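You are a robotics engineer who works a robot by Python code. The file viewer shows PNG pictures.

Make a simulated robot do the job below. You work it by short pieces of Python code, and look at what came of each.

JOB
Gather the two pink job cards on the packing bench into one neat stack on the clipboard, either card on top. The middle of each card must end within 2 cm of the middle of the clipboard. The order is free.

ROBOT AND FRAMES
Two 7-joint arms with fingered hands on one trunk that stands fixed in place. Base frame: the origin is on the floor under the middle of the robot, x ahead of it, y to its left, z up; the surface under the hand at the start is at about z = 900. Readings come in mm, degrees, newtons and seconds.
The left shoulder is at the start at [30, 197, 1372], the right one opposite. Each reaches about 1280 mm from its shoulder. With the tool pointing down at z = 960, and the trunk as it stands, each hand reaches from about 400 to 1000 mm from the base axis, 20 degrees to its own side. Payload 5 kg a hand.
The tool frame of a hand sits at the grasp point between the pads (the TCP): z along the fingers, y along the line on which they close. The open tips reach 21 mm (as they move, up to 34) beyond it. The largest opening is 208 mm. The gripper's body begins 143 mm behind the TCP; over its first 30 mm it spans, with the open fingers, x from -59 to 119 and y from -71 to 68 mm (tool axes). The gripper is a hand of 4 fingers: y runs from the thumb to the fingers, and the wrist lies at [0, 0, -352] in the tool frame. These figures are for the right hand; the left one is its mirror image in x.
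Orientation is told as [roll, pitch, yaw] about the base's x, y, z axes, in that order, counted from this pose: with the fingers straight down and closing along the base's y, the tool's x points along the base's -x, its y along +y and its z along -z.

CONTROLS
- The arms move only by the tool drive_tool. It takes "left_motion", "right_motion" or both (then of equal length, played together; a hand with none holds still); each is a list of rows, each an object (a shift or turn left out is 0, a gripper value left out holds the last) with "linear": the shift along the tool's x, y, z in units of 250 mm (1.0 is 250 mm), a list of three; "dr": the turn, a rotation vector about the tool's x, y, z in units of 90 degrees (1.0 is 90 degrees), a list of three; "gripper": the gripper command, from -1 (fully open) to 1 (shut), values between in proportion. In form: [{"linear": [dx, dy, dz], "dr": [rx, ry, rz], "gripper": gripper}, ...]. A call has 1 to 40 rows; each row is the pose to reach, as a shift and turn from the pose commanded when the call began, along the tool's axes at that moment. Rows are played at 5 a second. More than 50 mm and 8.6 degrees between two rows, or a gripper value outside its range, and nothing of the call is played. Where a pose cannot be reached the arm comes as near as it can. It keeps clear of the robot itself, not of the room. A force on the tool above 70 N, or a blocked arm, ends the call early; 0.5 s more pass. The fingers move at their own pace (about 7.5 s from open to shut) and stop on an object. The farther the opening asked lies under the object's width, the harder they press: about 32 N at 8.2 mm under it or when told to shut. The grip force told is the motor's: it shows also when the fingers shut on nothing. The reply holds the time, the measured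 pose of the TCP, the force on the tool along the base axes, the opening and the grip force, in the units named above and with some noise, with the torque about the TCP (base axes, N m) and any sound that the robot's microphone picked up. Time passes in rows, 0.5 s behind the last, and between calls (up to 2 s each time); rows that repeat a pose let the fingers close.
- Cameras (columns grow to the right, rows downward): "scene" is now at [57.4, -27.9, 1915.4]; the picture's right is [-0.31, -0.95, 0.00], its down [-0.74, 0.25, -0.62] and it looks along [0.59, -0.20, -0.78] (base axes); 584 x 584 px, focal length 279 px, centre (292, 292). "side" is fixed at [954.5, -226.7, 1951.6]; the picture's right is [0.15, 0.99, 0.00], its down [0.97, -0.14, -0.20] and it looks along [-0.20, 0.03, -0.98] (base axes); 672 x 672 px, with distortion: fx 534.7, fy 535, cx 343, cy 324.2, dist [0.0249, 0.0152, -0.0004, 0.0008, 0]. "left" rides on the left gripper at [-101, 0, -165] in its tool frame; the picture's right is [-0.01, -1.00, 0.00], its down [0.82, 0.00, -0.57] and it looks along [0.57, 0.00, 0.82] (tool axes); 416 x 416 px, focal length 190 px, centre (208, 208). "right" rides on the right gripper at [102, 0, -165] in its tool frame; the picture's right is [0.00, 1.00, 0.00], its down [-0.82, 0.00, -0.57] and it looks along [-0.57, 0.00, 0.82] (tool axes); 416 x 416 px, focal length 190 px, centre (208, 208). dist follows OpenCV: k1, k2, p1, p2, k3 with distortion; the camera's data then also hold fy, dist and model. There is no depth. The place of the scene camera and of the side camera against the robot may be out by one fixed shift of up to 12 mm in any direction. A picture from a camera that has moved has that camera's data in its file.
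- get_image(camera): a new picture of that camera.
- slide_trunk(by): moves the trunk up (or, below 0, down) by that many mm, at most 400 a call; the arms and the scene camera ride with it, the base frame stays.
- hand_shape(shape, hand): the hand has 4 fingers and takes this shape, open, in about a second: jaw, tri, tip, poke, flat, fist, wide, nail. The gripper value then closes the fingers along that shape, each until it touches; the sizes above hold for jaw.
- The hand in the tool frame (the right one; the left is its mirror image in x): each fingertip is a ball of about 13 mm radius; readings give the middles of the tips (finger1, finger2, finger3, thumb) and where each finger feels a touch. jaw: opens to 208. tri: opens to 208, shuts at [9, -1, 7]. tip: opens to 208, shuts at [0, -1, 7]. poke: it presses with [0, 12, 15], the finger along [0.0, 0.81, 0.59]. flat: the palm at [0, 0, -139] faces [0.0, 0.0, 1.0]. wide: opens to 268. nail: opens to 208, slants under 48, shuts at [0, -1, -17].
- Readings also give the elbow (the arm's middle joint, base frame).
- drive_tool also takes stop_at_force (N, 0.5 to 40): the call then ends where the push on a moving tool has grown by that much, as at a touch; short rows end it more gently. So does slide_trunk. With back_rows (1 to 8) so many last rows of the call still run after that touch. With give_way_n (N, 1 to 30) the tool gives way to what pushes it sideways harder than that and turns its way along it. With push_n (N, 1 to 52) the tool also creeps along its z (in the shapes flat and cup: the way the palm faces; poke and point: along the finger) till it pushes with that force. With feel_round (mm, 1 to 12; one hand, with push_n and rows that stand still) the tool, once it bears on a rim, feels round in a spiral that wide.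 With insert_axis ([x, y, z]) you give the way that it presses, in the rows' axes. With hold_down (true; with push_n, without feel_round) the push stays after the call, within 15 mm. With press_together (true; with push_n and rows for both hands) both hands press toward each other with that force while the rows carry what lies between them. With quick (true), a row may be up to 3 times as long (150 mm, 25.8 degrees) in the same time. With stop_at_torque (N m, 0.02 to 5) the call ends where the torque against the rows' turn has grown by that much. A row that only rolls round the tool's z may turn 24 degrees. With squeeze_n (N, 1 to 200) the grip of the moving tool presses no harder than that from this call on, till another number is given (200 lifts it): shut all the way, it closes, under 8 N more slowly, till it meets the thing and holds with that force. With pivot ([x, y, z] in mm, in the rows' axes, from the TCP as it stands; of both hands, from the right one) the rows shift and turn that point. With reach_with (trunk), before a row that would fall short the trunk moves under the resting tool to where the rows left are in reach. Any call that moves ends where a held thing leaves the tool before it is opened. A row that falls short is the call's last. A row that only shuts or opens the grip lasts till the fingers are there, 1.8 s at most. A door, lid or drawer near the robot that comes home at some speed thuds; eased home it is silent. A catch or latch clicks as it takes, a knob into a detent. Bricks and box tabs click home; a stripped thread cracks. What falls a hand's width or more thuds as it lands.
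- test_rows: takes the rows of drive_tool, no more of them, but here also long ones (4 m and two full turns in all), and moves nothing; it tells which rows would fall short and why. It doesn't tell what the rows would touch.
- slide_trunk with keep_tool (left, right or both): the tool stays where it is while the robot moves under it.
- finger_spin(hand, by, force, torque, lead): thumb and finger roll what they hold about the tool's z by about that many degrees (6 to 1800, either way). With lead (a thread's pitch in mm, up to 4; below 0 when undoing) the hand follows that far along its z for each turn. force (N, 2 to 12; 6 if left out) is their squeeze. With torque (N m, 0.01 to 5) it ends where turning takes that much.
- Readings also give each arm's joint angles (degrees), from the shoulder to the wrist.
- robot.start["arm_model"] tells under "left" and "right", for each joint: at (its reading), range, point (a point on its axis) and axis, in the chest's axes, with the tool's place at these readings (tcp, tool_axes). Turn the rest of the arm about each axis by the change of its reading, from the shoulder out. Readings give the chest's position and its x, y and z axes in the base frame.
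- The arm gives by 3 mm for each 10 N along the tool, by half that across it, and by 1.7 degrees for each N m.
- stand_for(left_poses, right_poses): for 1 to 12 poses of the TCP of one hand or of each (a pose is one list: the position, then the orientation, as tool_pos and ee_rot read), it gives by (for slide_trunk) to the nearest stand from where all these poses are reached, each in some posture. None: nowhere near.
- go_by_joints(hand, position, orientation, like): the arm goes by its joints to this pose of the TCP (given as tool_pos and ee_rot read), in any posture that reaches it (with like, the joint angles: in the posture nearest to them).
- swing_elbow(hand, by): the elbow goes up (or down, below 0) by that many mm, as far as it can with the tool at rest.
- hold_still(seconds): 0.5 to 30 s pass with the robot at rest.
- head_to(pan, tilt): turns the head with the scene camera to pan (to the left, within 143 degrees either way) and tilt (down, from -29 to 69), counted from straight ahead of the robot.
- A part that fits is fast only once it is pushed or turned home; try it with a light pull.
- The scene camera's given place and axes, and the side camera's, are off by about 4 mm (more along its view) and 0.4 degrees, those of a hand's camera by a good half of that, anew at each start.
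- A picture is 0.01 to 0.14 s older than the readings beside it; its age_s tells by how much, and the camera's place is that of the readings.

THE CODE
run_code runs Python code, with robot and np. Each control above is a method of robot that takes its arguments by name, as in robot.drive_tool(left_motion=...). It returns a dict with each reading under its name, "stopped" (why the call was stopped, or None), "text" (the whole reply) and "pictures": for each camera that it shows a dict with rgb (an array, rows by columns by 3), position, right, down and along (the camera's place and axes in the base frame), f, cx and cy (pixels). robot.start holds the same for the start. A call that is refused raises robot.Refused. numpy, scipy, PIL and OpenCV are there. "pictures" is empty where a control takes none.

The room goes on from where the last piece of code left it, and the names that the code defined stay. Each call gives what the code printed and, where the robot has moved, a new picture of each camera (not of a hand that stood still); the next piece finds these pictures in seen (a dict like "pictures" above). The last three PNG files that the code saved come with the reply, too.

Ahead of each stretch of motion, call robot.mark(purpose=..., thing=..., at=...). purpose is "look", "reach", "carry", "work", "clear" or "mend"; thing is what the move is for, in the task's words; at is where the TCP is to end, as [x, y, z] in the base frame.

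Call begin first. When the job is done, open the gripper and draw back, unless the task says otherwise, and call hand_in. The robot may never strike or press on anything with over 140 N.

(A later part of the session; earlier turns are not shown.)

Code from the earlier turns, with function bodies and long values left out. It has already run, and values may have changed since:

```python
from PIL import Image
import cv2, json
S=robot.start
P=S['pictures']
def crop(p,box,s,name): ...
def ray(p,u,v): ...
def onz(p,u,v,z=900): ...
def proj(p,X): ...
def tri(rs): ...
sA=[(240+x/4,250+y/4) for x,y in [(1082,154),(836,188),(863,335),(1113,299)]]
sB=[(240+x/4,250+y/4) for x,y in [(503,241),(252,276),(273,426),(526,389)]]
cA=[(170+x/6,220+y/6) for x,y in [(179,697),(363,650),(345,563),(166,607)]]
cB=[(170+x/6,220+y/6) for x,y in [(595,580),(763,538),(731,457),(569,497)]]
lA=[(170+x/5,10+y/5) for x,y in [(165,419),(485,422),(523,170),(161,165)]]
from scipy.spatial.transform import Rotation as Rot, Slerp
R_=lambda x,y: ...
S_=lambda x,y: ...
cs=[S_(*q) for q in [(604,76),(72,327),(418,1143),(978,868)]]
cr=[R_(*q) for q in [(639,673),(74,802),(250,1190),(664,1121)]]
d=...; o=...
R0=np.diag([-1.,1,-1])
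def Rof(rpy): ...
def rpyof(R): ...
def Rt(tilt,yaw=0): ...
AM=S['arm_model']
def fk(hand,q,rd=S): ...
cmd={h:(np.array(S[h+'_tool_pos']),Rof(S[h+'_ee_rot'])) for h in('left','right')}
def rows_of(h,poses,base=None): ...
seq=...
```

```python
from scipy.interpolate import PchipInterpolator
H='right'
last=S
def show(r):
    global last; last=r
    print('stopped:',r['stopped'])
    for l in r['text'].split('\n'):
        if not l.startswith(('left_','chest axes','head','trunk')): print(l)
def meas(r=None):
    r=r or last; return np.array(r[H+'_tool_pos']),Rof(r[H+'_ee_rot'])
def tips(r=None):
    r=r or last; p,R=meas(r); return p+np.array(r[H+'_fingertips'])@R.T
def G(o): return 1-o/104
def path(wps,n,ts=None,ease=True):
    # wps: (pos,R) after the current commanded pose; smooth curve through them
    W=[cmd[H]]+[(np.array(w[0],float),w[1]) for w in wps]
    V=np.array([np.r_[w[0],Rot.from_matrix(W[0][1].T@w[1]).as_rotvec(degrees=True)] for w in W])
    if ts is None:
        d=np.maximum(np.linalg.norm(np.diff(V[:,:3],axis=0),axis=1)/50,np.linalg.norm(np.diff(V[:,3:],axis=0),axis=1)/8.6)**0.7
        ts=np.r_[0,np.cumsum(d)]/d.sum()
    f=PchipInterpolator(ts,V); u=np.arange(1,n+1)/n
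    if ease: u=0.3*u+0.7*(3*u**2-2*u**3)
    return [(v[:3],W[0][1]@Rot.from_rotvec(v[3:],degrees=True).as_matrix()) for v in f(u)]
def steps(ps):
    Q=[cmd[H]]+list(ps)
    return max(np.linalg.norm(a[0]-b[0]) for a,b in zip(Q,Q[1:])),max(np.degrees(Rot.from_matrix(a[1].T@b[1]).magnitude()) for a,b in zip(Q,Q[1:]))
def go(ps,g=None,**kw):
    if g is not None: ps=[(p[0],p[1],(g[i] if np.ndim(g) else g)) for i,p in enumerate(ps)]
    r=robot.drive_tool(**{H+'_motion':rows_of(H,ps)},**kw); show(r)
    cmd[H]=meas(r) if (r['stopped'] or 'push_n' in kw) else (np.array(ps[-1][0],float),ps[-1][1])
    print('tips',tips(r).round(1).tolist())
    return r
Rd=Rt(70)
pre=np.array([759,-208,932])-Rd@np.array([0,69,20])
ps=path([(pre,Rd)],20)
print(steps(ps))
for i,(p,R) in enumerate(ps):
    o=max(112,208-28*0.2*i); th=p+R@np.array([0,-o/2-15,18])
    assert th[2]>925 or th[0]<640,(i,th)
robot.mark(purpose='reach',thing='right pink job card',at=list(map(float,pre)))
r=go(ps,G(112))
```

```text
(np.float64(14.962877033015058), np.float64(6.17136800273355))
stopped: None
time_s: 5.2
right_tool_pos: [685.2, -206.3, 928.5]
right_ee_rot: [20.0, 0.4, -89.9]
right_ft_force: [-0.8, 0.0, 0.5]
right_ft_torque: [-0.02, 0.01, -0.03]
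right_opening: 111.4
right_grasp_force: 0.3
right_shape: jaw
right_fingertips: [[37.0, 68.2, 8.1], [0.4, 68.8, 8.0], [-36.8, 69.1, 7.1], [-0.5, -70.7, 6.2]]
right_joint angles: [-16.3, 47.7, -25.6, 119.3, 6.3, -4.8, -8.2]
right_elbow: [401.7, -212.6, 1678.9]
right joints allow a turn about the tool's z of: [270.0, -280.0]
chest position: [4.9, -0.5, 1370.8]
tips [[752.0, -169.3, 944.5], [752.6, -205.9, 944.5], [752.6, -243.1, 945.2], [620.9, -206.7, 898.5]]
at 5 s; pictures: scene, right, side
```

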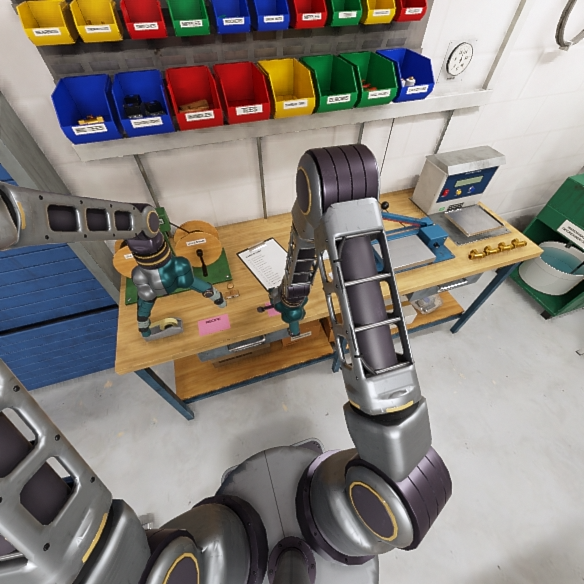

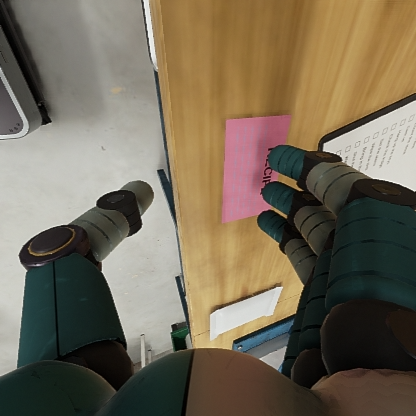

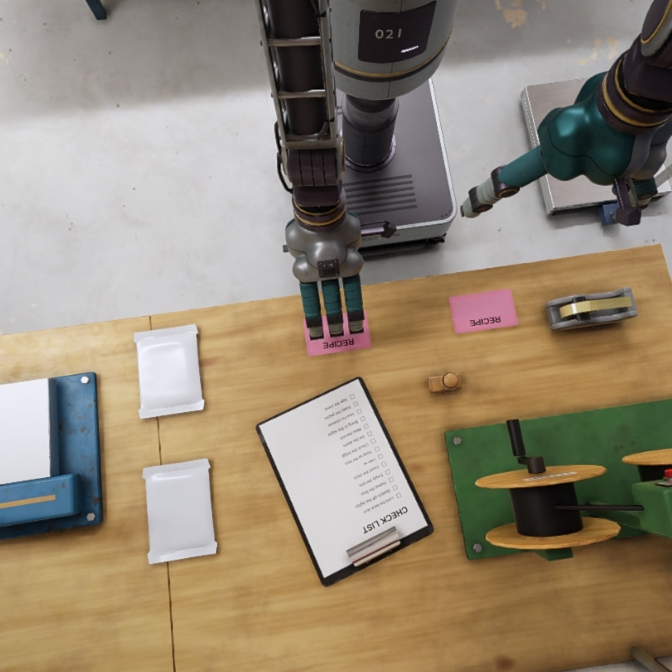

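```python
def pinkmask(rgb):
    a=rgb.astype(float); return (a[...,2]-a[...,1]>8)&(a[...,0]-a[...,1]>35)
def ortho(p,x0,x1,y0,y1,z,s=4):
    # top view: up = +x, left = +y
    xs=x1-(np.arange(int((x1-x0)*s))+.5)/s; ys=y1-(np.arange(int((y1-y0)*s))+.5)/s
    X,Y=np.meshgrid(xs,ys,indexing='ij'); d=np.stack([X,Y,np.full_like(X,z)],-1)-p['position']
    zc=d@p['along']; a=d@p['right']/zc; b=d@p['down']/zc
    if 'dist' in p:
        k1,k2,p1,p2,k3=p['dist']; r2=a*a+b*b; k=1+k1*r2+k2*r2*r2
        a,b=a*k+2*p1*a*b+p2*(r2+2*a*a),b*k+p1*(r2+2*b*b)+2*p2*a*b
    u=p['cx']+p['f']*a-.5; v=p['cy']+p.get('fy',p['f'])*b-.5
    return cv2.remap(p['rgb'],u.astype('f4'),v.astype('f4'),cv2.INTER_CUBIC),xs,ys
def topview(p,x0,x1,y0,y1,z,name,s=4,grid=20):
    im,xs,ys=ortho(p,x0,x1,y0,y1,z,s); m=pinkmask(im).astype('u1'); m=cv2.morphologyEx(m,cv2.MORPH_OPEN,np.ones((9,9),'u1'))
    out=None
    if m.sum()>500:
        i,j=np.nonzero(m); rc=cv2.minAreaRect(np.c_[xs[i],ys[j]].astype('f4')); out=rc
        print(name,'centre',np.round(rc[0],1),'size',np.round(rc[1],1),'ang',round(rc[2],1),'corners',cv2.boxPoints(rc).astype(float).round(1).tolist())
    im=im.copy()
    for x in range(int(np.ceil(x0/grid)*grid),x1,grid):
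        v=int((x1-x)*s); cv2.putText(im,str(x),(2,v+4),0,.45,(0,0,255),1)
        for y in range(int(np.ceil(y0/grid)*grid),y1,grid): cv2.drawMarker(im,(int((y1-y)*s),v),(0,0,255),0,7,1)
    for y in range(int(np.ceil(y0/grid)*grid),y1,grid): cv2.putText(im,str(y),(int((y1-y)*s)-18,12),0,.42,(0,0,255),1)
    Image.fromarray(im).save(name); return out
topview(seen['right'],630,830,-310,-110,900,'a.png')
topview(seen['side'],630,830,-310,-110,900,'b.png')
topview(P['left'],630,830,-10,190,900,'c.png')
print(seen['right']['position'], meas()[0]+meas()[1]@np.array([102,0,-165]))
```

```text
a.png centre [ 754.8 -205.1] size [129.   76.2] ang 90.0 corners [[716.6, -269.6], [792.9, -269.6], [792.9, -140.6], [716.6, -140.6]]
b.png centre [ 755.  -209.2] size [124.8  73.2] ang 90.0 corners [[718.4, -271.6], [791.6, -271.6], [791.6, -146.9], [718.4, -146.9]]
c.png centre [747.1  89.5] size [ 73.5 124.2] ang -0.0 corners [[710.4, 151.6], [710.4, 27.4], [783.9, 27.4], [783.9, 151.6]]
[ 629.8 -105.7 1084.5] [ 628.6 -105.5 1084.3]
at 5 s; pictures: a.png, b.png, c.png
```

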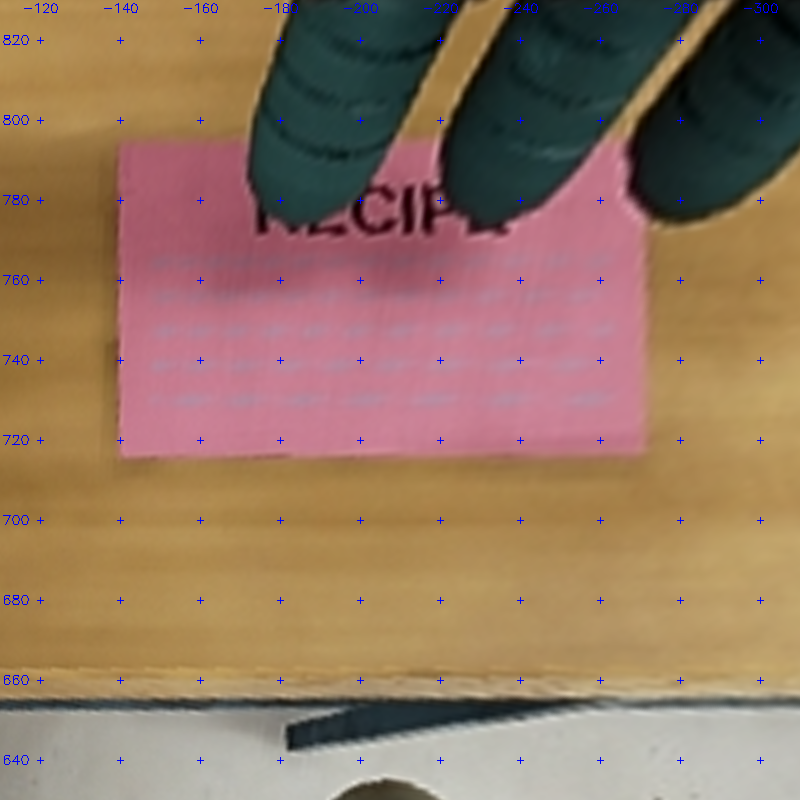

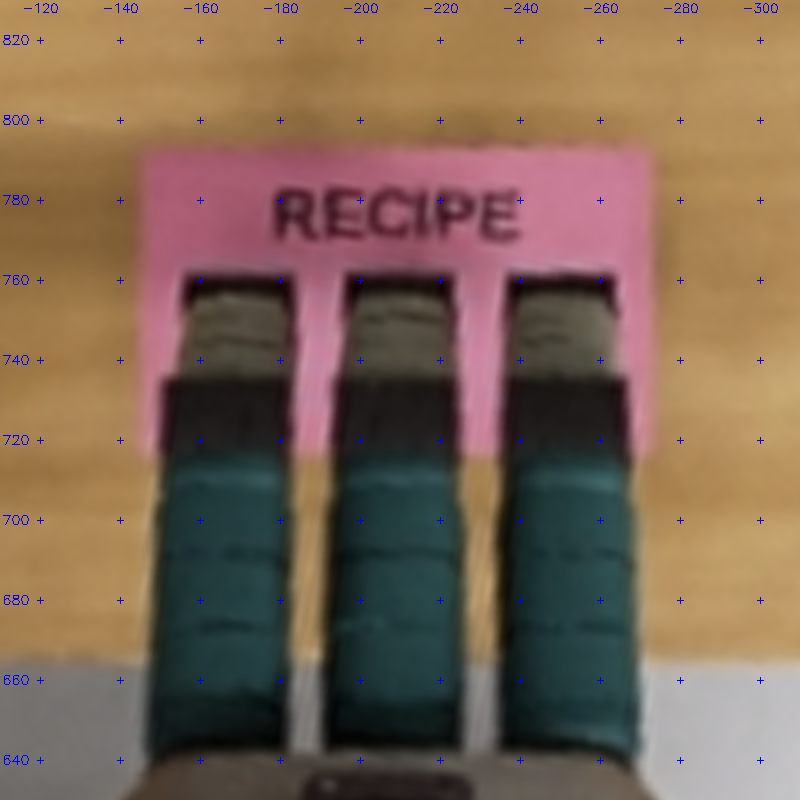

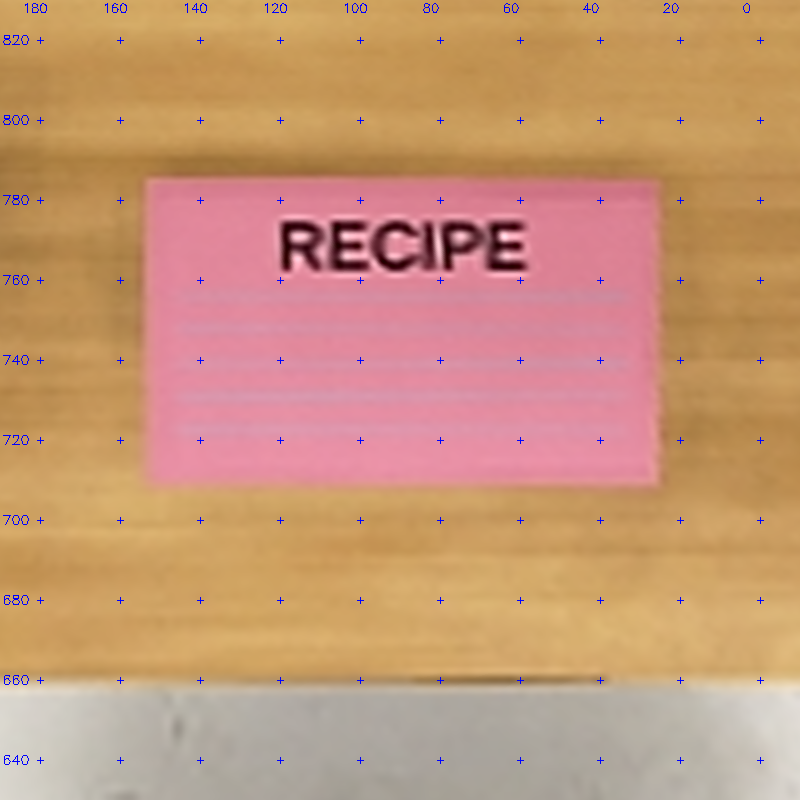

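```python
p0=cmd[H][0].copy()
dz=[4,9,14,18,21,23.5,25.5,27,28.5,30,31.5,33,34.5,36,37.5]
ps=[(p0+np.array([8*min(1,d/18),0,-d]),Rd) for d in dz]
robot.mark(purpose='reach',thing='right pink job card',at=list(map(float,ps[-5][0])))
r=go(ps,stop_at_force=3)
```

```text
stopped: stopped in row 12 (right hand): the force on the tool changed by as much as was asked; the commanded pose now lies on the row's line, as far along as the tool got
time_s: 8.1
right_tool_pos: [694.7, -206.5, 900.8]
right_ee_rot: [19.9, 0.2, -89.8]
right_ft_force: [0.1, -0.6, -0.3]
right_ft_torque: [0.01, -0.02, -0.01]
right_opening: 111.5
right_grasp_force: 0.1
right_shape: jaw
right_fingertips: [[37.1, 69.3, 8.6], [0.4, 68.8, 8.0], [-36.8, 69.1, 7.1], [-0.5, -70.7, 6.2]]
right_joint angles: [-14.1, 51.1, -24.1, 116.8, 6.1, -6.0, -8.0]
right_elbow: [419.7, -214.6, 1653.7]
right joints allow a turn about the tool's z of: [310.0, -280.0]
chest position: [5.1, -0.3, 1370.8]
stopped in row 12 (right hand): the force on the tool changed by as much as was asked; the commanded pose now lies on the row's line, as far along as the tool got
tips [[762.7, -169.2, 916.4], [762.1, -205.9, 916.7], [762.2, -243.1, 917.5], [630.3, -207.1, 870.9]]
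at 8 s; pictures: scene, right, side
```

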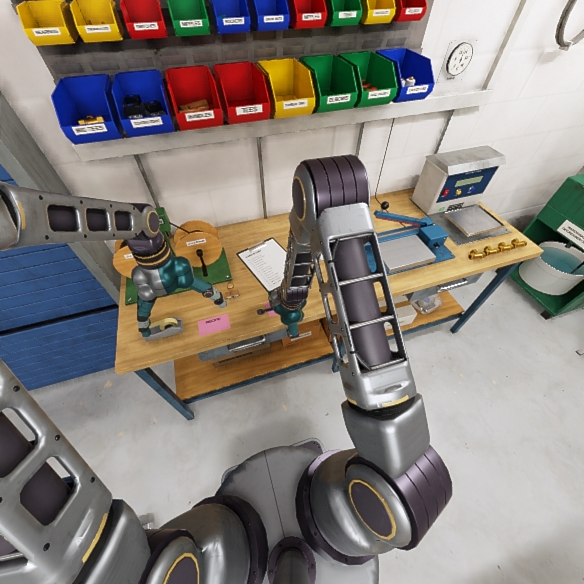

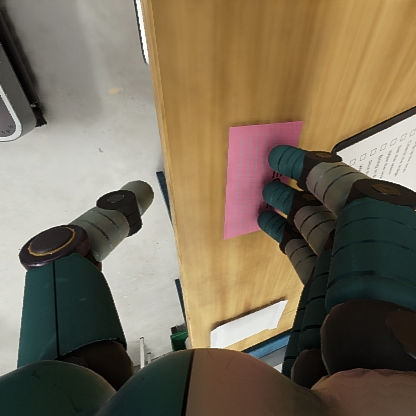

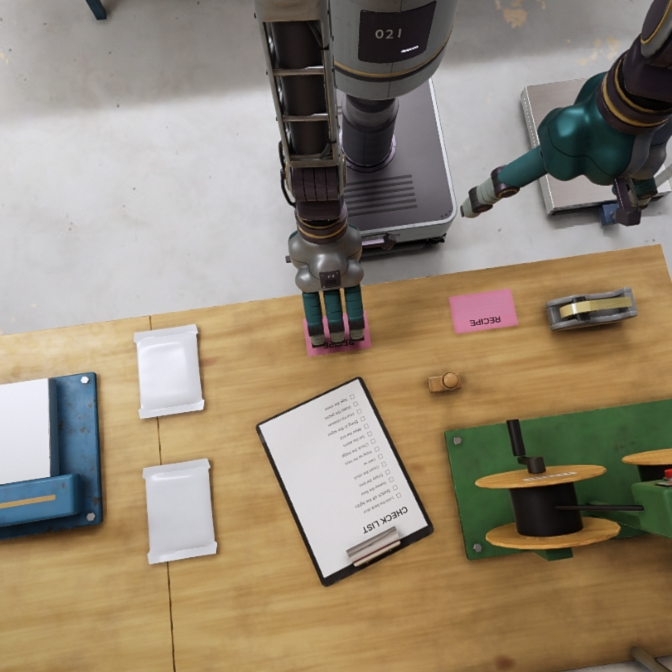

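```python
p0,Rm=meas(); cmd[H]=(p0,Rd)
u=np.arange(1,15)/14; u=0.3*u+0.7*(3*u**2-2*u**3)
ps=[(p0,Rd)]*2+[(p0+np.array([-82*a,0,0]),Rd) for a in u]
robot.mark(purpose='work',thing='right pink job card',at=list(map(float,ps[-1][0])))
r=go(ps,push_n=4)
cmd[H]=(cmd[H][0],Rd)
pr=robot.get_image(camera='right')['pictures']['right']
topview(pr,600,800,-310,-110,903,'a.png')
```

```text
stopped: None
time_s: 11.8
right_tool_pos: [621.1, -206.8, 894.3]
right_ee_rot: [21.8, 0.1, -89.7]
right_ft_force: [5.0, 0.9, 11.2]
right_ft_torque: [-0.08, -0.86, 0.07]
right_opening: 113.0
right_grasp_force: 0.0
right_shape: jaw
right_fingertips: [[37.6, 70.1, 9.3], [0.2, 69.8, 9.7], [-36.6, 70.9, 8.1], [-0.5, -70.7, 6.2]]
right_touch: [[35.0, 72.3, 24.0], [-0.9, 71.6, 23.9], [-37.3, 72.2, 24.0], -]
right_joint angles: [-13.2, 49.2, -23.0, 128.5, 5.0, -18.2, -8.1]
right_elbow: [412.3, -227.3, 1661.0]
right joints allow a turn about the tool's z of: [310.0, -280.0]
chest position: [4.4, -0.0, 1370.9]
tips [[689.4, -168.9, 911.8], [689.5, -206.3, 911.2], [690.1, -243.1, 913.0], [557.8, -207.6, 862.3]]
a.png centre [ 751.5 -195.7] size [ 74.8 114.5] ang 0.3 corners [[713.8, -138.7], [714.3, -253.2], [789.1, -252.8], [788.6, -138.3]]
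at 12 s; pictures: scene, right, side, a.png
```

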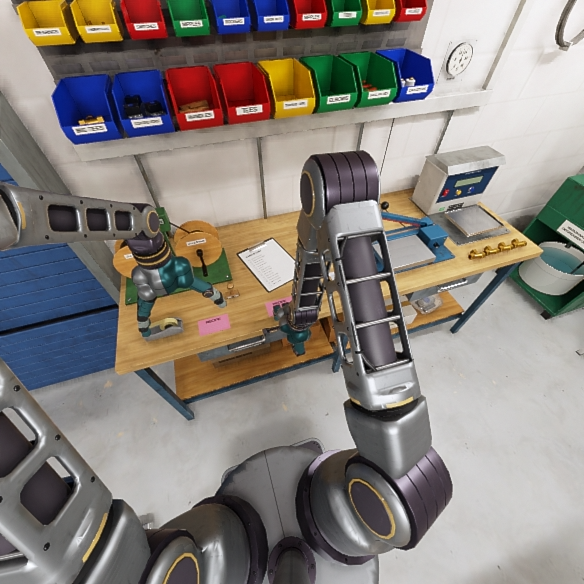

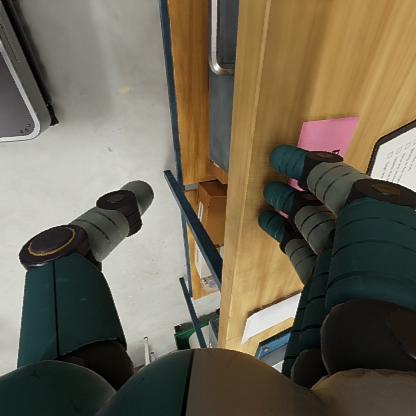

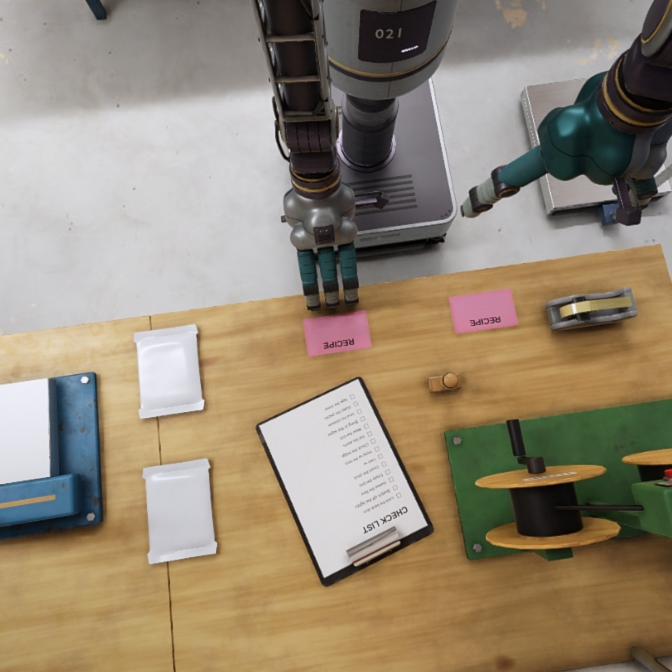

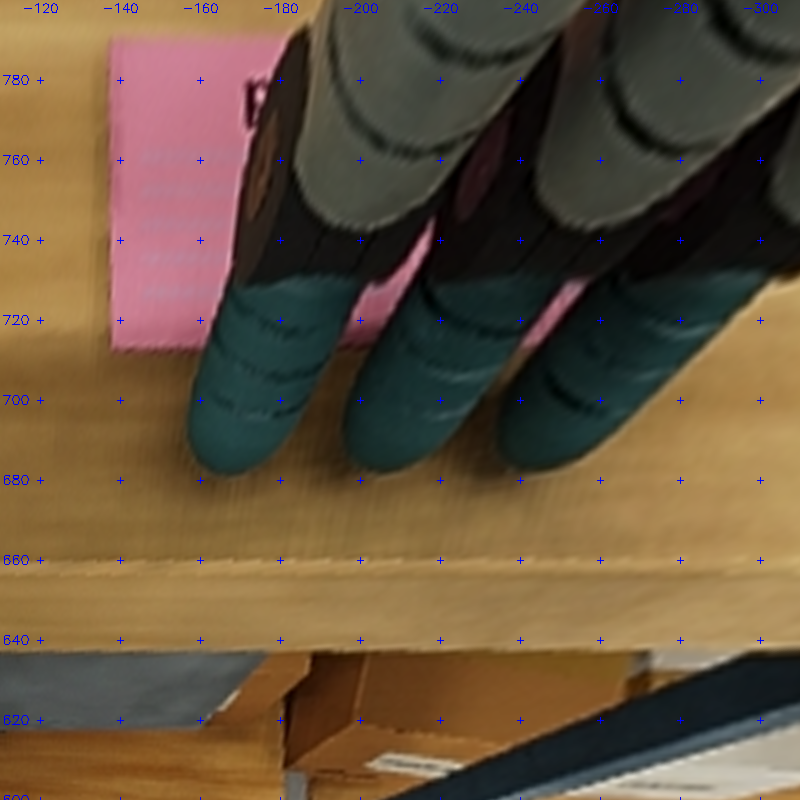

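```python
p,R=meas()
for t,c in zip(last['right_touch'],last['right_fingertips']):
    if t is not None and not isinstance(t,str): print(np.array(t)-c, p+R@np.array(t))
print('down in tool',R.T@[0,0,-1.]*13)
crop(pr,(240,120,360,260),8,'a.png')
pl=robot.get_image(camera='left')['pictures']['left']
crop(pl,(316,30,416,170),8,'b.png')
crop(P['right'],(40,120,400,260),4,'c.png')
```

```text
[-2.6  2.2 14.7] [ 697.  -171.4  898.9]
[-1.1  1.8 14.2] [ 696.5 -207.3  898.7]
[-0.7  1.3 15.9] [ 697.2 -243.7  898.8]
down in tool [-0.  -4.8 12.1]
at 12 s; pictures: a.png, b.png, c.png
```

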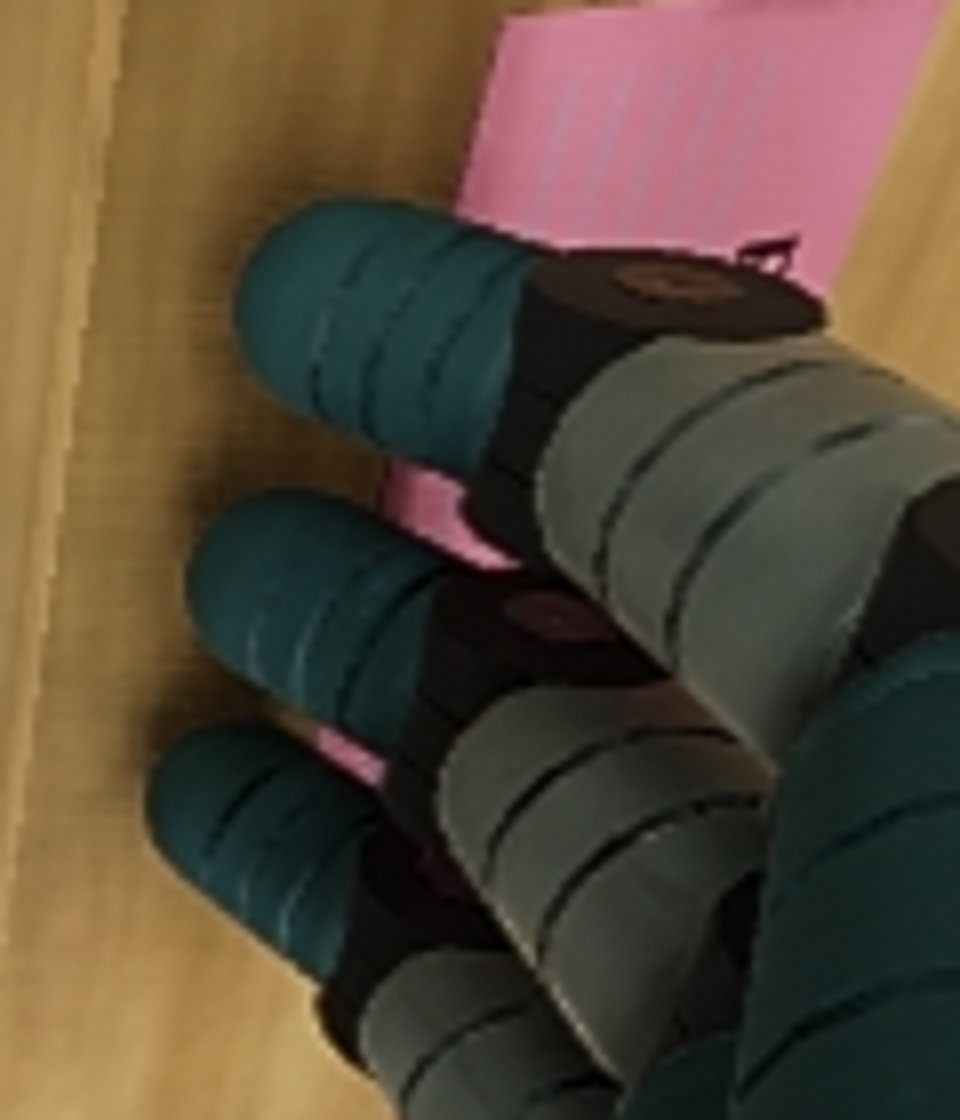

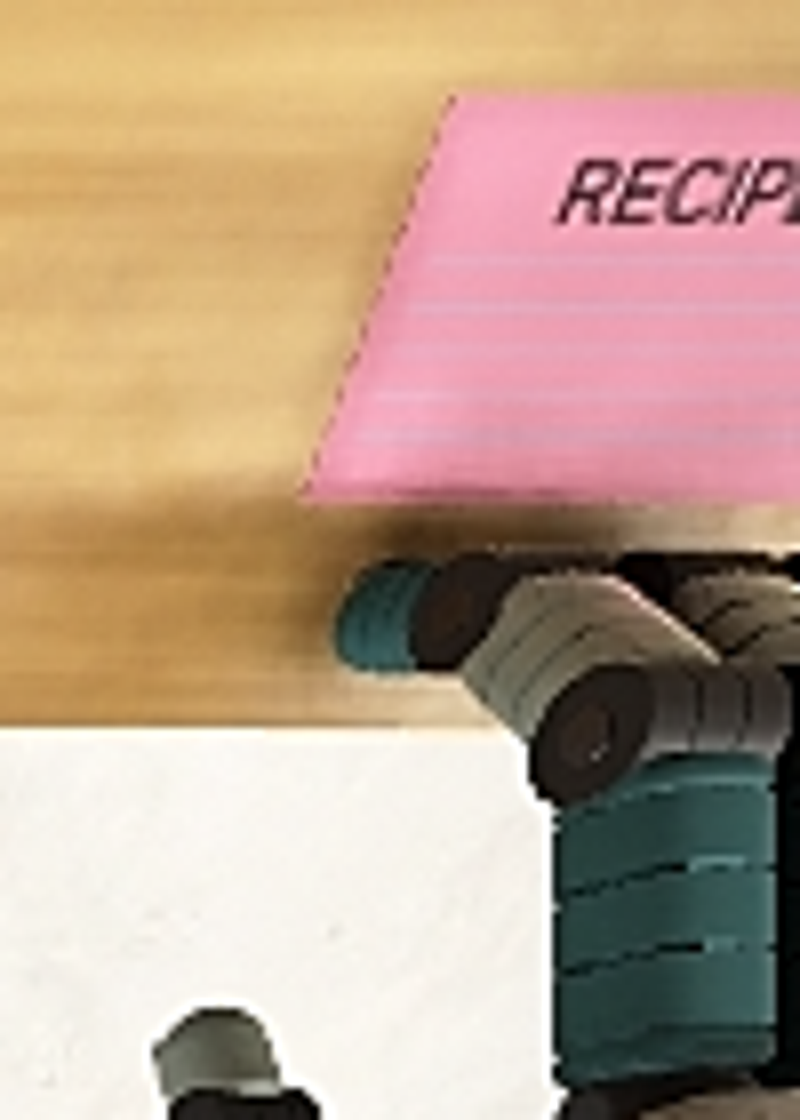

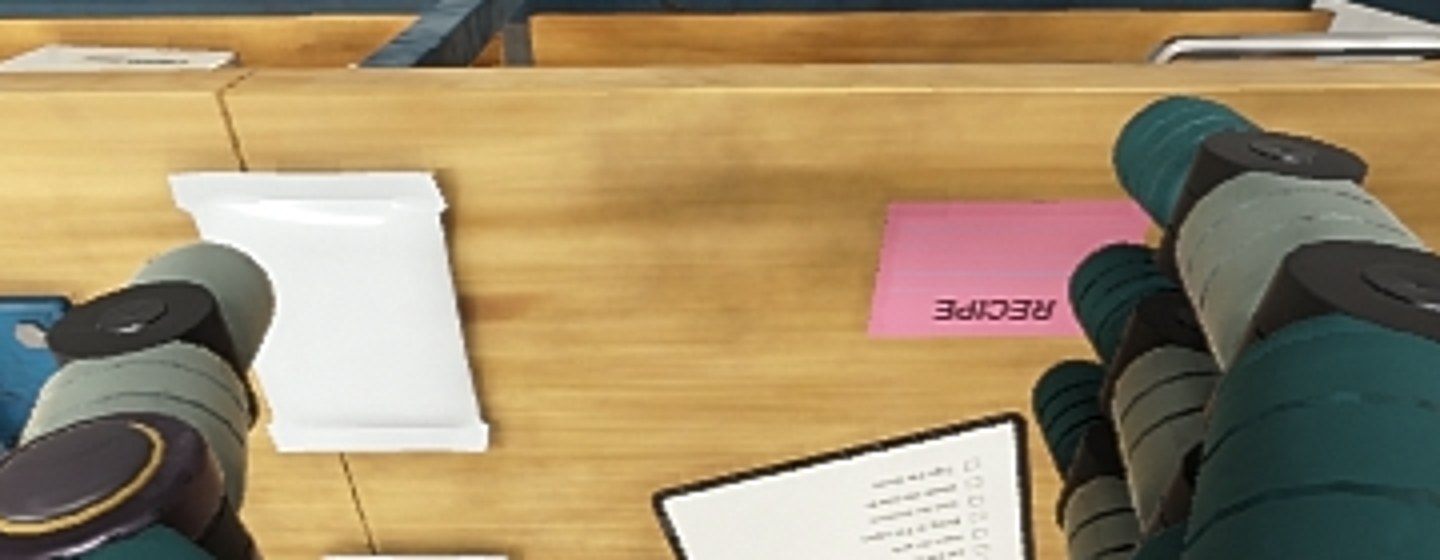

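```python
Rd=Rt(45); tipd=np.array([0,88,8.])
pre=np.array([760,-208,927])-Rd@tipd
mid=np.array([722,-208,936])-Rt(58)@np.array([0,79,8.])
ps=path([(mid,Rt(58)),(pre,Rd)],9)
print(steps(ps))
for i,(p,R) in enumerate(ps):
    o=min(150,112+5.6*(i+1)); print(p+R@np.array([0,o/2+13,8]),p+R@np.array([0,-o/2-15,6]))
robot.mark(purpose='mend',thing='right pink job card',at=list(map(float,pre)))
r=go(ps,G(150))
print(pre)
```

```text
(np.float64(13.777098443118009), np.float64(3.738211878412246))
[ 693.9 -207.   915.1] [ 557.6 -207.   863.9]
[ 701.1 -207.4  921.6] [ 561.9 -207.4  862.4]
[ 709.9 -207.7  928.3] [ 569.2 -207.7  859.1]
[ 719.8 -208.   934.7] [ 578.8 -208.   854. ]
[ 730.2 -208.   939.8] [ 590.2 -208.   847. ]
[ 740.8 -208.   939.7] [ 602.5 -208.   834.8]
[ 750.2 -208.   936.2] [ 614.6 -208.   820.8]
[ 756.3 -208.   930.7] [ 625.9 -208.   809.5]
[ 760. -208.  927.] [ 632.7 -208.   802.5]
stopped: None
time_s: 14.1
right_tool_pos: [687.4, -207.5, 866.1]
right_ee_rot: [45.2, 0.0, -89.8]
right_ft_force: [1.0, 0.4, 0.2]
right_ft_torque: [-0.03, -0.01, -0.03]
right_opening: 149.2
right_grasp_force: 0.0
right_shape: jaw
right_fingertips: [[36.1, 87.9, 8.7], [0.4, 88.0, 9.0], [-37.3, 88.2, 9.7], [0.0, -90.3, 5.9]]
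right_joint angles: [-4.9, 61.7, -18.5, 128.6, -0.4, -55.7, -5.4]
right_elbow: [468.8, -239.4, 1559.2]
right joints allow a turn about the tool's z of: [300.0, -260.0]
chest position: [5.0, -0.3, 1370.9]
tips [[755.4, -171.2, 922.3], [755.8, -206.9, 922.2], [756.6, -244.6, 921.8], [628.0, -207.7, 797.9]]
[ 692.1 -208.   870.4]
at 14 s; pictures: scene, right, side
```

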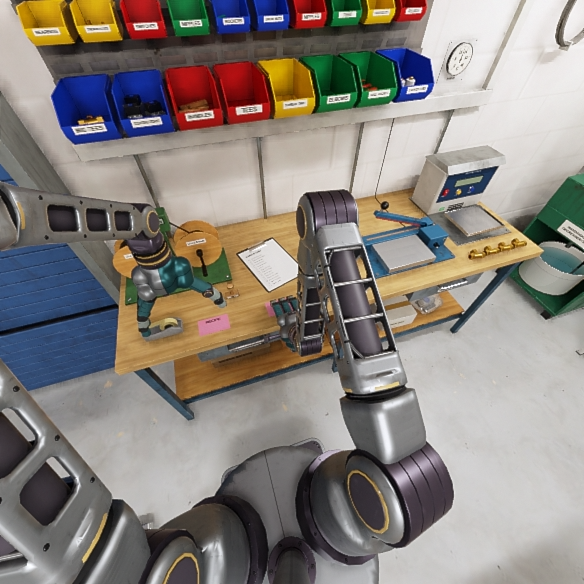

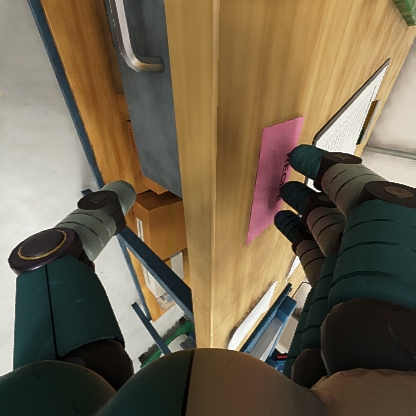

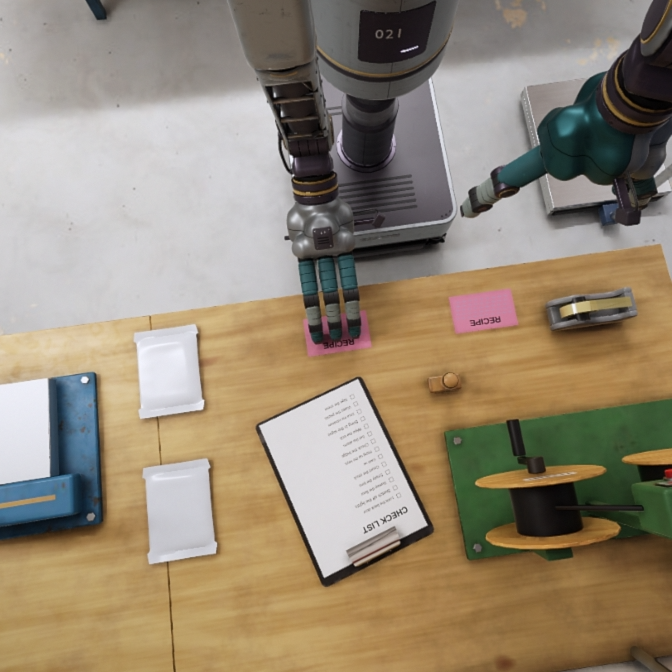

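```python
p0=meas()[0]; cmd[H]=(p0,Rd)
ps=[(p0+np.array(d),Rd) for d in [(2.5,0,-4),(4.5,0,-8),(5,0,-10.5),(5,0,-12)]]
robot.mark(purpose='reach',thing='right pink job card',at=list(map(float,ps[-1][0])))
r=go(ps)
def touches(r=None):
    r=r or last; p,R=meas(r)
    for t,c in zip(r.get('right_touch',[]),r['right_fingertips']):
        if t is not None and not isinstance(t,str): print('touch rel (base axes)',R@(np.array(t)-c),'at',p+R@np.array(t))
touches()
```

```text
stopped: None
time_s: 15.4
right_tool_pos: [694.1, -205.9, 856.3]
right_ee_rot: [45.5, 0.0, -89.9]
right_ft_force: [-0.2, 0.2, 4.6]
right_ft_torque: [-0.02, -0.28, 0.02]
right_opening: 152.0
right_grasp_force: 0.1
right_shape: jaw
right_fingertips: [[36.7, 89.3, 8.7], [-0.6, 89.5, 9.1], [-36.2, 89.7, 7.8], [0.0, -90.3, 5.9]]
right_touch: [[37.3, 80.5, 16.8], [0.2, 81.1, 16.9], [-37.0, 81.3, 15.7], -]
right_joint angles: [-4.4, 63.3, -18.3, 127.3, -0.5, -56.4, -5.3]
right_elbow: [476.4, -239.5, 1547.0]
right joints allow a turn about the tool's z of: [300.0, -260.0]
chest position: [4.7, -0.3, 1370.9]
tips [[762.8, -169.1, 913.9], [763.3, -206.4, 913.8], [762.6, -242.0, 914.8], [635.0, -206.0, 787.8]]
touch rel (base axes) [ -0.4   0.6 -12. ] at [ 762.4 -168.5  901.9]
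touch rel (base axes) [ -0.3   0.8 -11.5] at [ 763.  -205.6  902.3]
touch rel (base axes) [ -0.3  -0.8 -11.5] at [ 762.3 -242.8  903.3]
at 15 s; pictures: scene, right, side
```

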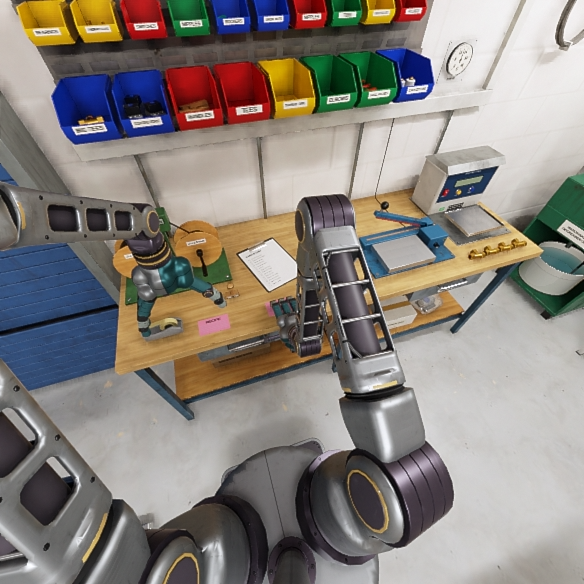

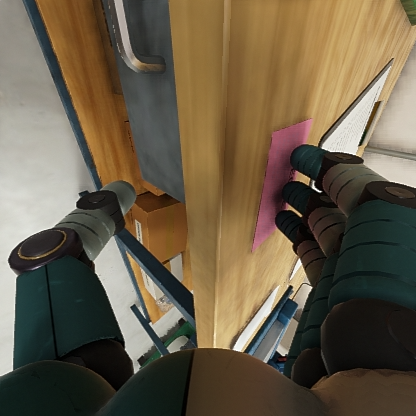

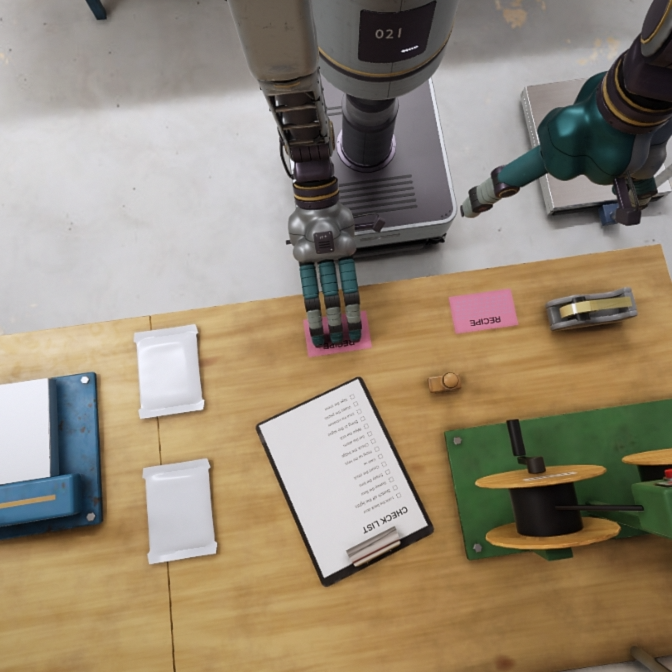

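```python
p0=cmd[H][0].copy()
u=np.arange(1,17)/16; u=0.3*u+0.7*(3*u**2-2*u**3)
ps=[(p0+np.array([-82*a,0,0]),Rd) for a in u]
robot.mark(purpose='work',thing='right pink job card',at=list(map(float,ps[-1][0])))
r=go(ps); touches()
def pic(c): return robot.get_image(camera=c)['pictures'][c]
topview(pic('right'),600,800,-310,-110,901,'a.png')
topview(pic('left'),600,800,-310,-110,901,'b.png')
```

```text
stopped: None
time_s: 19.1
right_tool_pos: [610.5, -207.5, 857.8]
right_ee_rot: [45.7, 0.1, -89.7]
right_ft_force: [1.0, 0.2, 5.0]
right_ft_torque: [0.0, -0.31, -0.02]
right_opening: 149.7
right_grasp_force: 0.1
right_shape: jaw
right_fingertips: [[36.9, 86.8, 7.8], [0.1, 86.6, 8.6], [-36.8, 86.9, 7.4], [0.0, -90.3, 5.9]]
right_touch: [[37.1, 78.8, 15.7], [0.2, 78.6, 16.3], [-37.5, 78.9, 15.5], -]
right_joint angles: [-2.8, 65.1, -18.4, 136.8, -1.5, -68.2, -5.4]
right_elbow: [480.9, -245.1, 1529.2]
right joints allow a turn about the tool's z of: [300.0, -250.0]
chest position: [4.5, -0.4, 1370.9]
tips [[676.5, -170.4, 914.5], [677.1, -207.1, 913.8], [676.7, -244.1, 914.8], [551.7, -207.7, 789.1]]
touch rel (base axes) [  0.1   0.2 -11.2] at [ 676.6 -170.1  903.3]
touch rel (base axes) [ -0.1   0.1 -11.1] at [ 677.1 -207.   902.7]
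touch rel (base axes) [  0.2  -0.7 -11.4] at [ 676.9 -244.7  903.4]
a.png centre [ 701.7 -207.4] size [ 77.6 131. ] ang 1.0 corners [[661.7, -142.6], [664.1, -273.6], [741.6, -272.2], [739.3, -141.2]]
b.png centre [ 689.7 -208.3] size [ 74.7 125.7] ang 1.1 corners [[651.1, -146.2], [653.5, -271.8], [728.2, -270.4], [725.8, -144.8]]
at 19 s; pictures: scene, right, side, a.png, b.png
```

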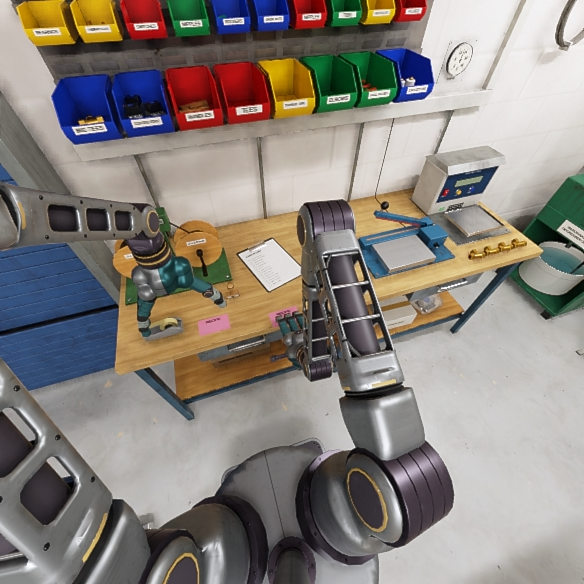

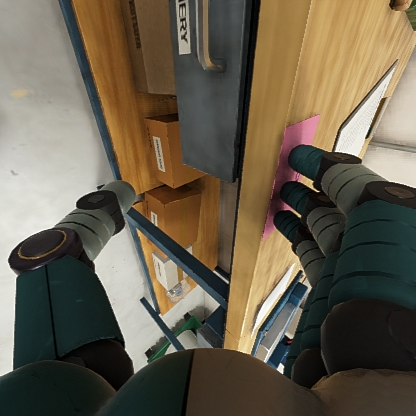

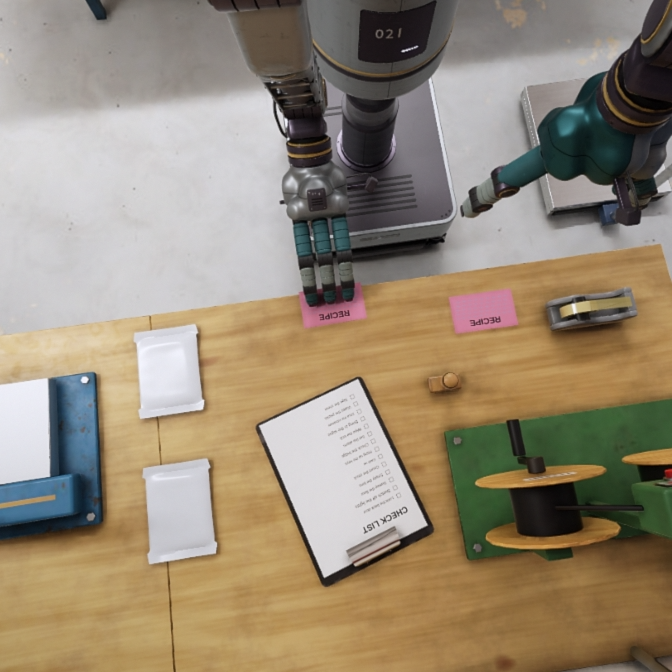

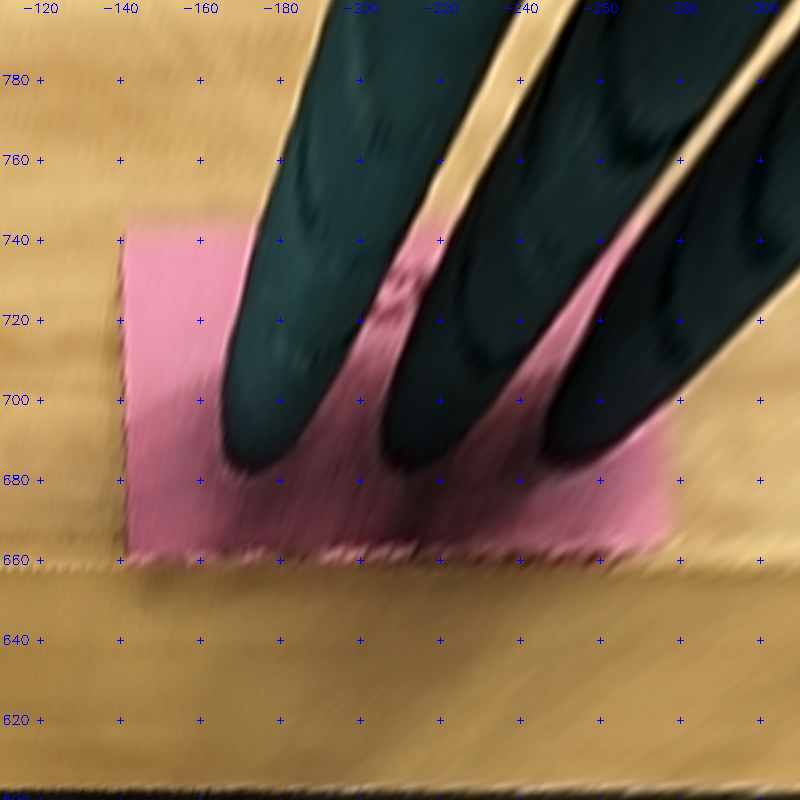

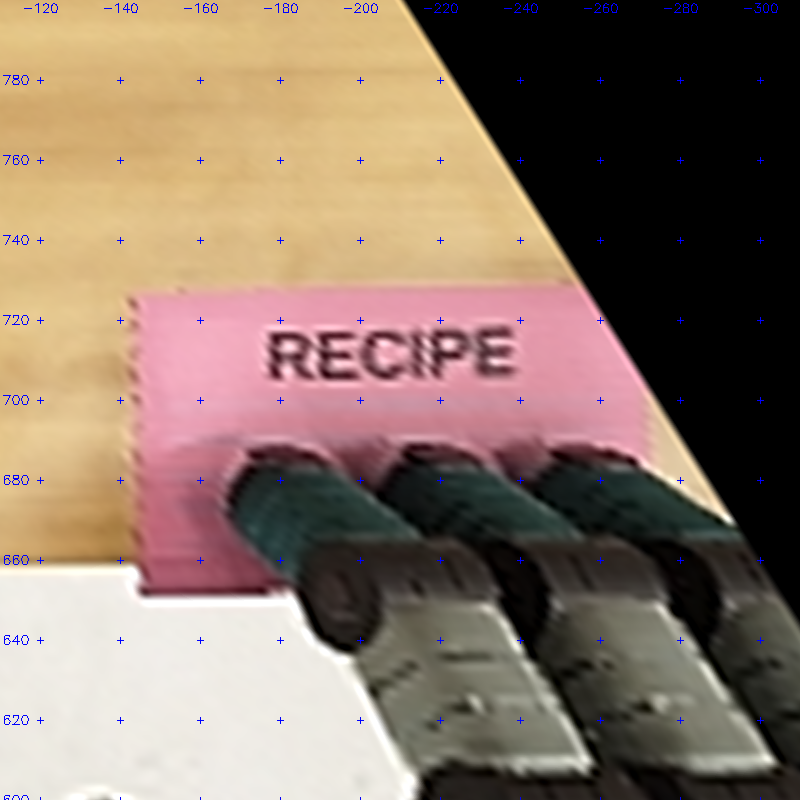

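```python
crop(pic('right'),(230,100,340,260),6,'c.png')
p0=cmd[H][0].copy()
ps=[(p0+np.array(d),Rd) for d in [(0,0,5),(3,0,10),(14,0,12),(27,0,11),(34,0,7),(35,0,3),(35,0,0.5),(35,0,0.5)]]
robot.mark(purpose='mend',thing='right pink job card',at=list(map(float,ps[-1][0])))
r=go(ps); touches()
p0=cmd[H][0].copy()
ps=[(p0+np.array([-d,0,0]),Rd) for d in (4,11,19,25,28)]
robot.mark(purpose='work',thing='right pink job card',at=list(map(float,ps[-1][0])))
r=go(ps); touches()
topview(pic('side'),600,800,-310,-110,901,'a.png')
topview(pic('left'),600,800,-310,-110,901,'b.png')
```

```text
stopped: None
time_s: 20.8
right_tool_pos: [645.8, -208.1, 855.8]
right_ee_rot: [45.4, 0.0, -89.8]
right_ft_force: [-0.9, -0.5, 3.4]
right_ft_torque: [0.03, -0.28, -0.02]
right_opening: 148.8
right_grasp_force: 0.1
right_shape: jaw
right_fingertips: [[37.2, 89.1, 7.9], [0.0, 88.6, 8.6], [-37.0, 88.9, 7.5], [0.0, -90.3, 5.9]]
right_touch: [[36.9, 79.8, 16.1], [-0.6, 80.5, 16.4], [-37.0, 79.9, 15.9], -]
right_joint angles: [-3.4, 63.9, -18.2, 132.9, -1.0, -62.8, -5.6]
right_elbow: [478.8, -242.0, 1540.0]
right joints allow a turn about the tool's z of: [300.0, -250.0]
chest position: [4.4, -0.4, 1370.9]
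tips [[713.9, -170.7, 913.7], [714.1, -207.9, 912.8], [713.7, -244.9, 913.8], [586.6, -208.3, 787.4]]
touch rel (base axes) [ -0.7  -0.3 -12.4] at [ 713.2 -171.   901.3]
touch rel (base axes) [ -0.1  -0.6 -11.2] at [ 714.  -208.5  901.6]
touch rel (base axes) [ -0.3  -0.  -12.3] at [ 713.4 -244.9  901.5]
stopped: None
time_s: 22.3
right_tool_pos: [617.7, -208.2, 856.2]
right_ee_rot: [45.7, 0.0, -89.8]
right_ft_force: [0.2, -0.1, 5.2]
right_ft_torque: [0.0, -0.34, -0.02]
right_opening: 150.2
right_grasp_force: 0.1
right_shape: jaw
right_fingertips: [[37.2, 88.4, 8.2], [-0.3, 88.0, 7.9], [-36.8, 88.5, 8.6], [0.0, -90.3, 5.9]]
right_touch: [[37.4, 80.7, 15.9], [0.4, 79.8, 15.0], [-36.7, 79.6, 15.8], -]
right_joint angles: [-2.9, 64.9, -18.2, 135.9, -1.2, -67.1, -5.6]
right_elbow: [484.3, -244.8, 1533.5]
right joints allow a turn about the tool's z of: [300.0, -250.0]
chest position: [4.5, -0.3, 1370.9]
tips [[685.2, -170.8, 913.7], [684.8, -208.3, 913.7], [685.8, -244.8, 913.5], [558.9, -208.4, 787.5]]
touch rel (base axes) [  0.1   0.2 -10.9] at [ 685.3 -170.6  902.9]
touch rel (base axes) [ -0.6   0.7 -10.8] at [ 684.2 -207.6  902.8]
touch rel (base axes) [ -1.1   0.1 -11.4] at [ 684.7 -244.7  902.1]
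a.png centre [ 677.9 -209.8] size [ 74.6 127.9] ang 1.3 corners [[639.1, -146.7], [642.1, -274.6], [716.7, -272.8], [713.7, -145.0]]
b.png centre [ 671.7 -208.4] size [ 74.2 126.9] ang 1.8 corners [[632.6, -146.2], [636.6, -273.0], [710.7, -270.7], [706.8, -143.8]]
at 22 s; pictures: scene, right, side, c.png, a.png, b.png
```

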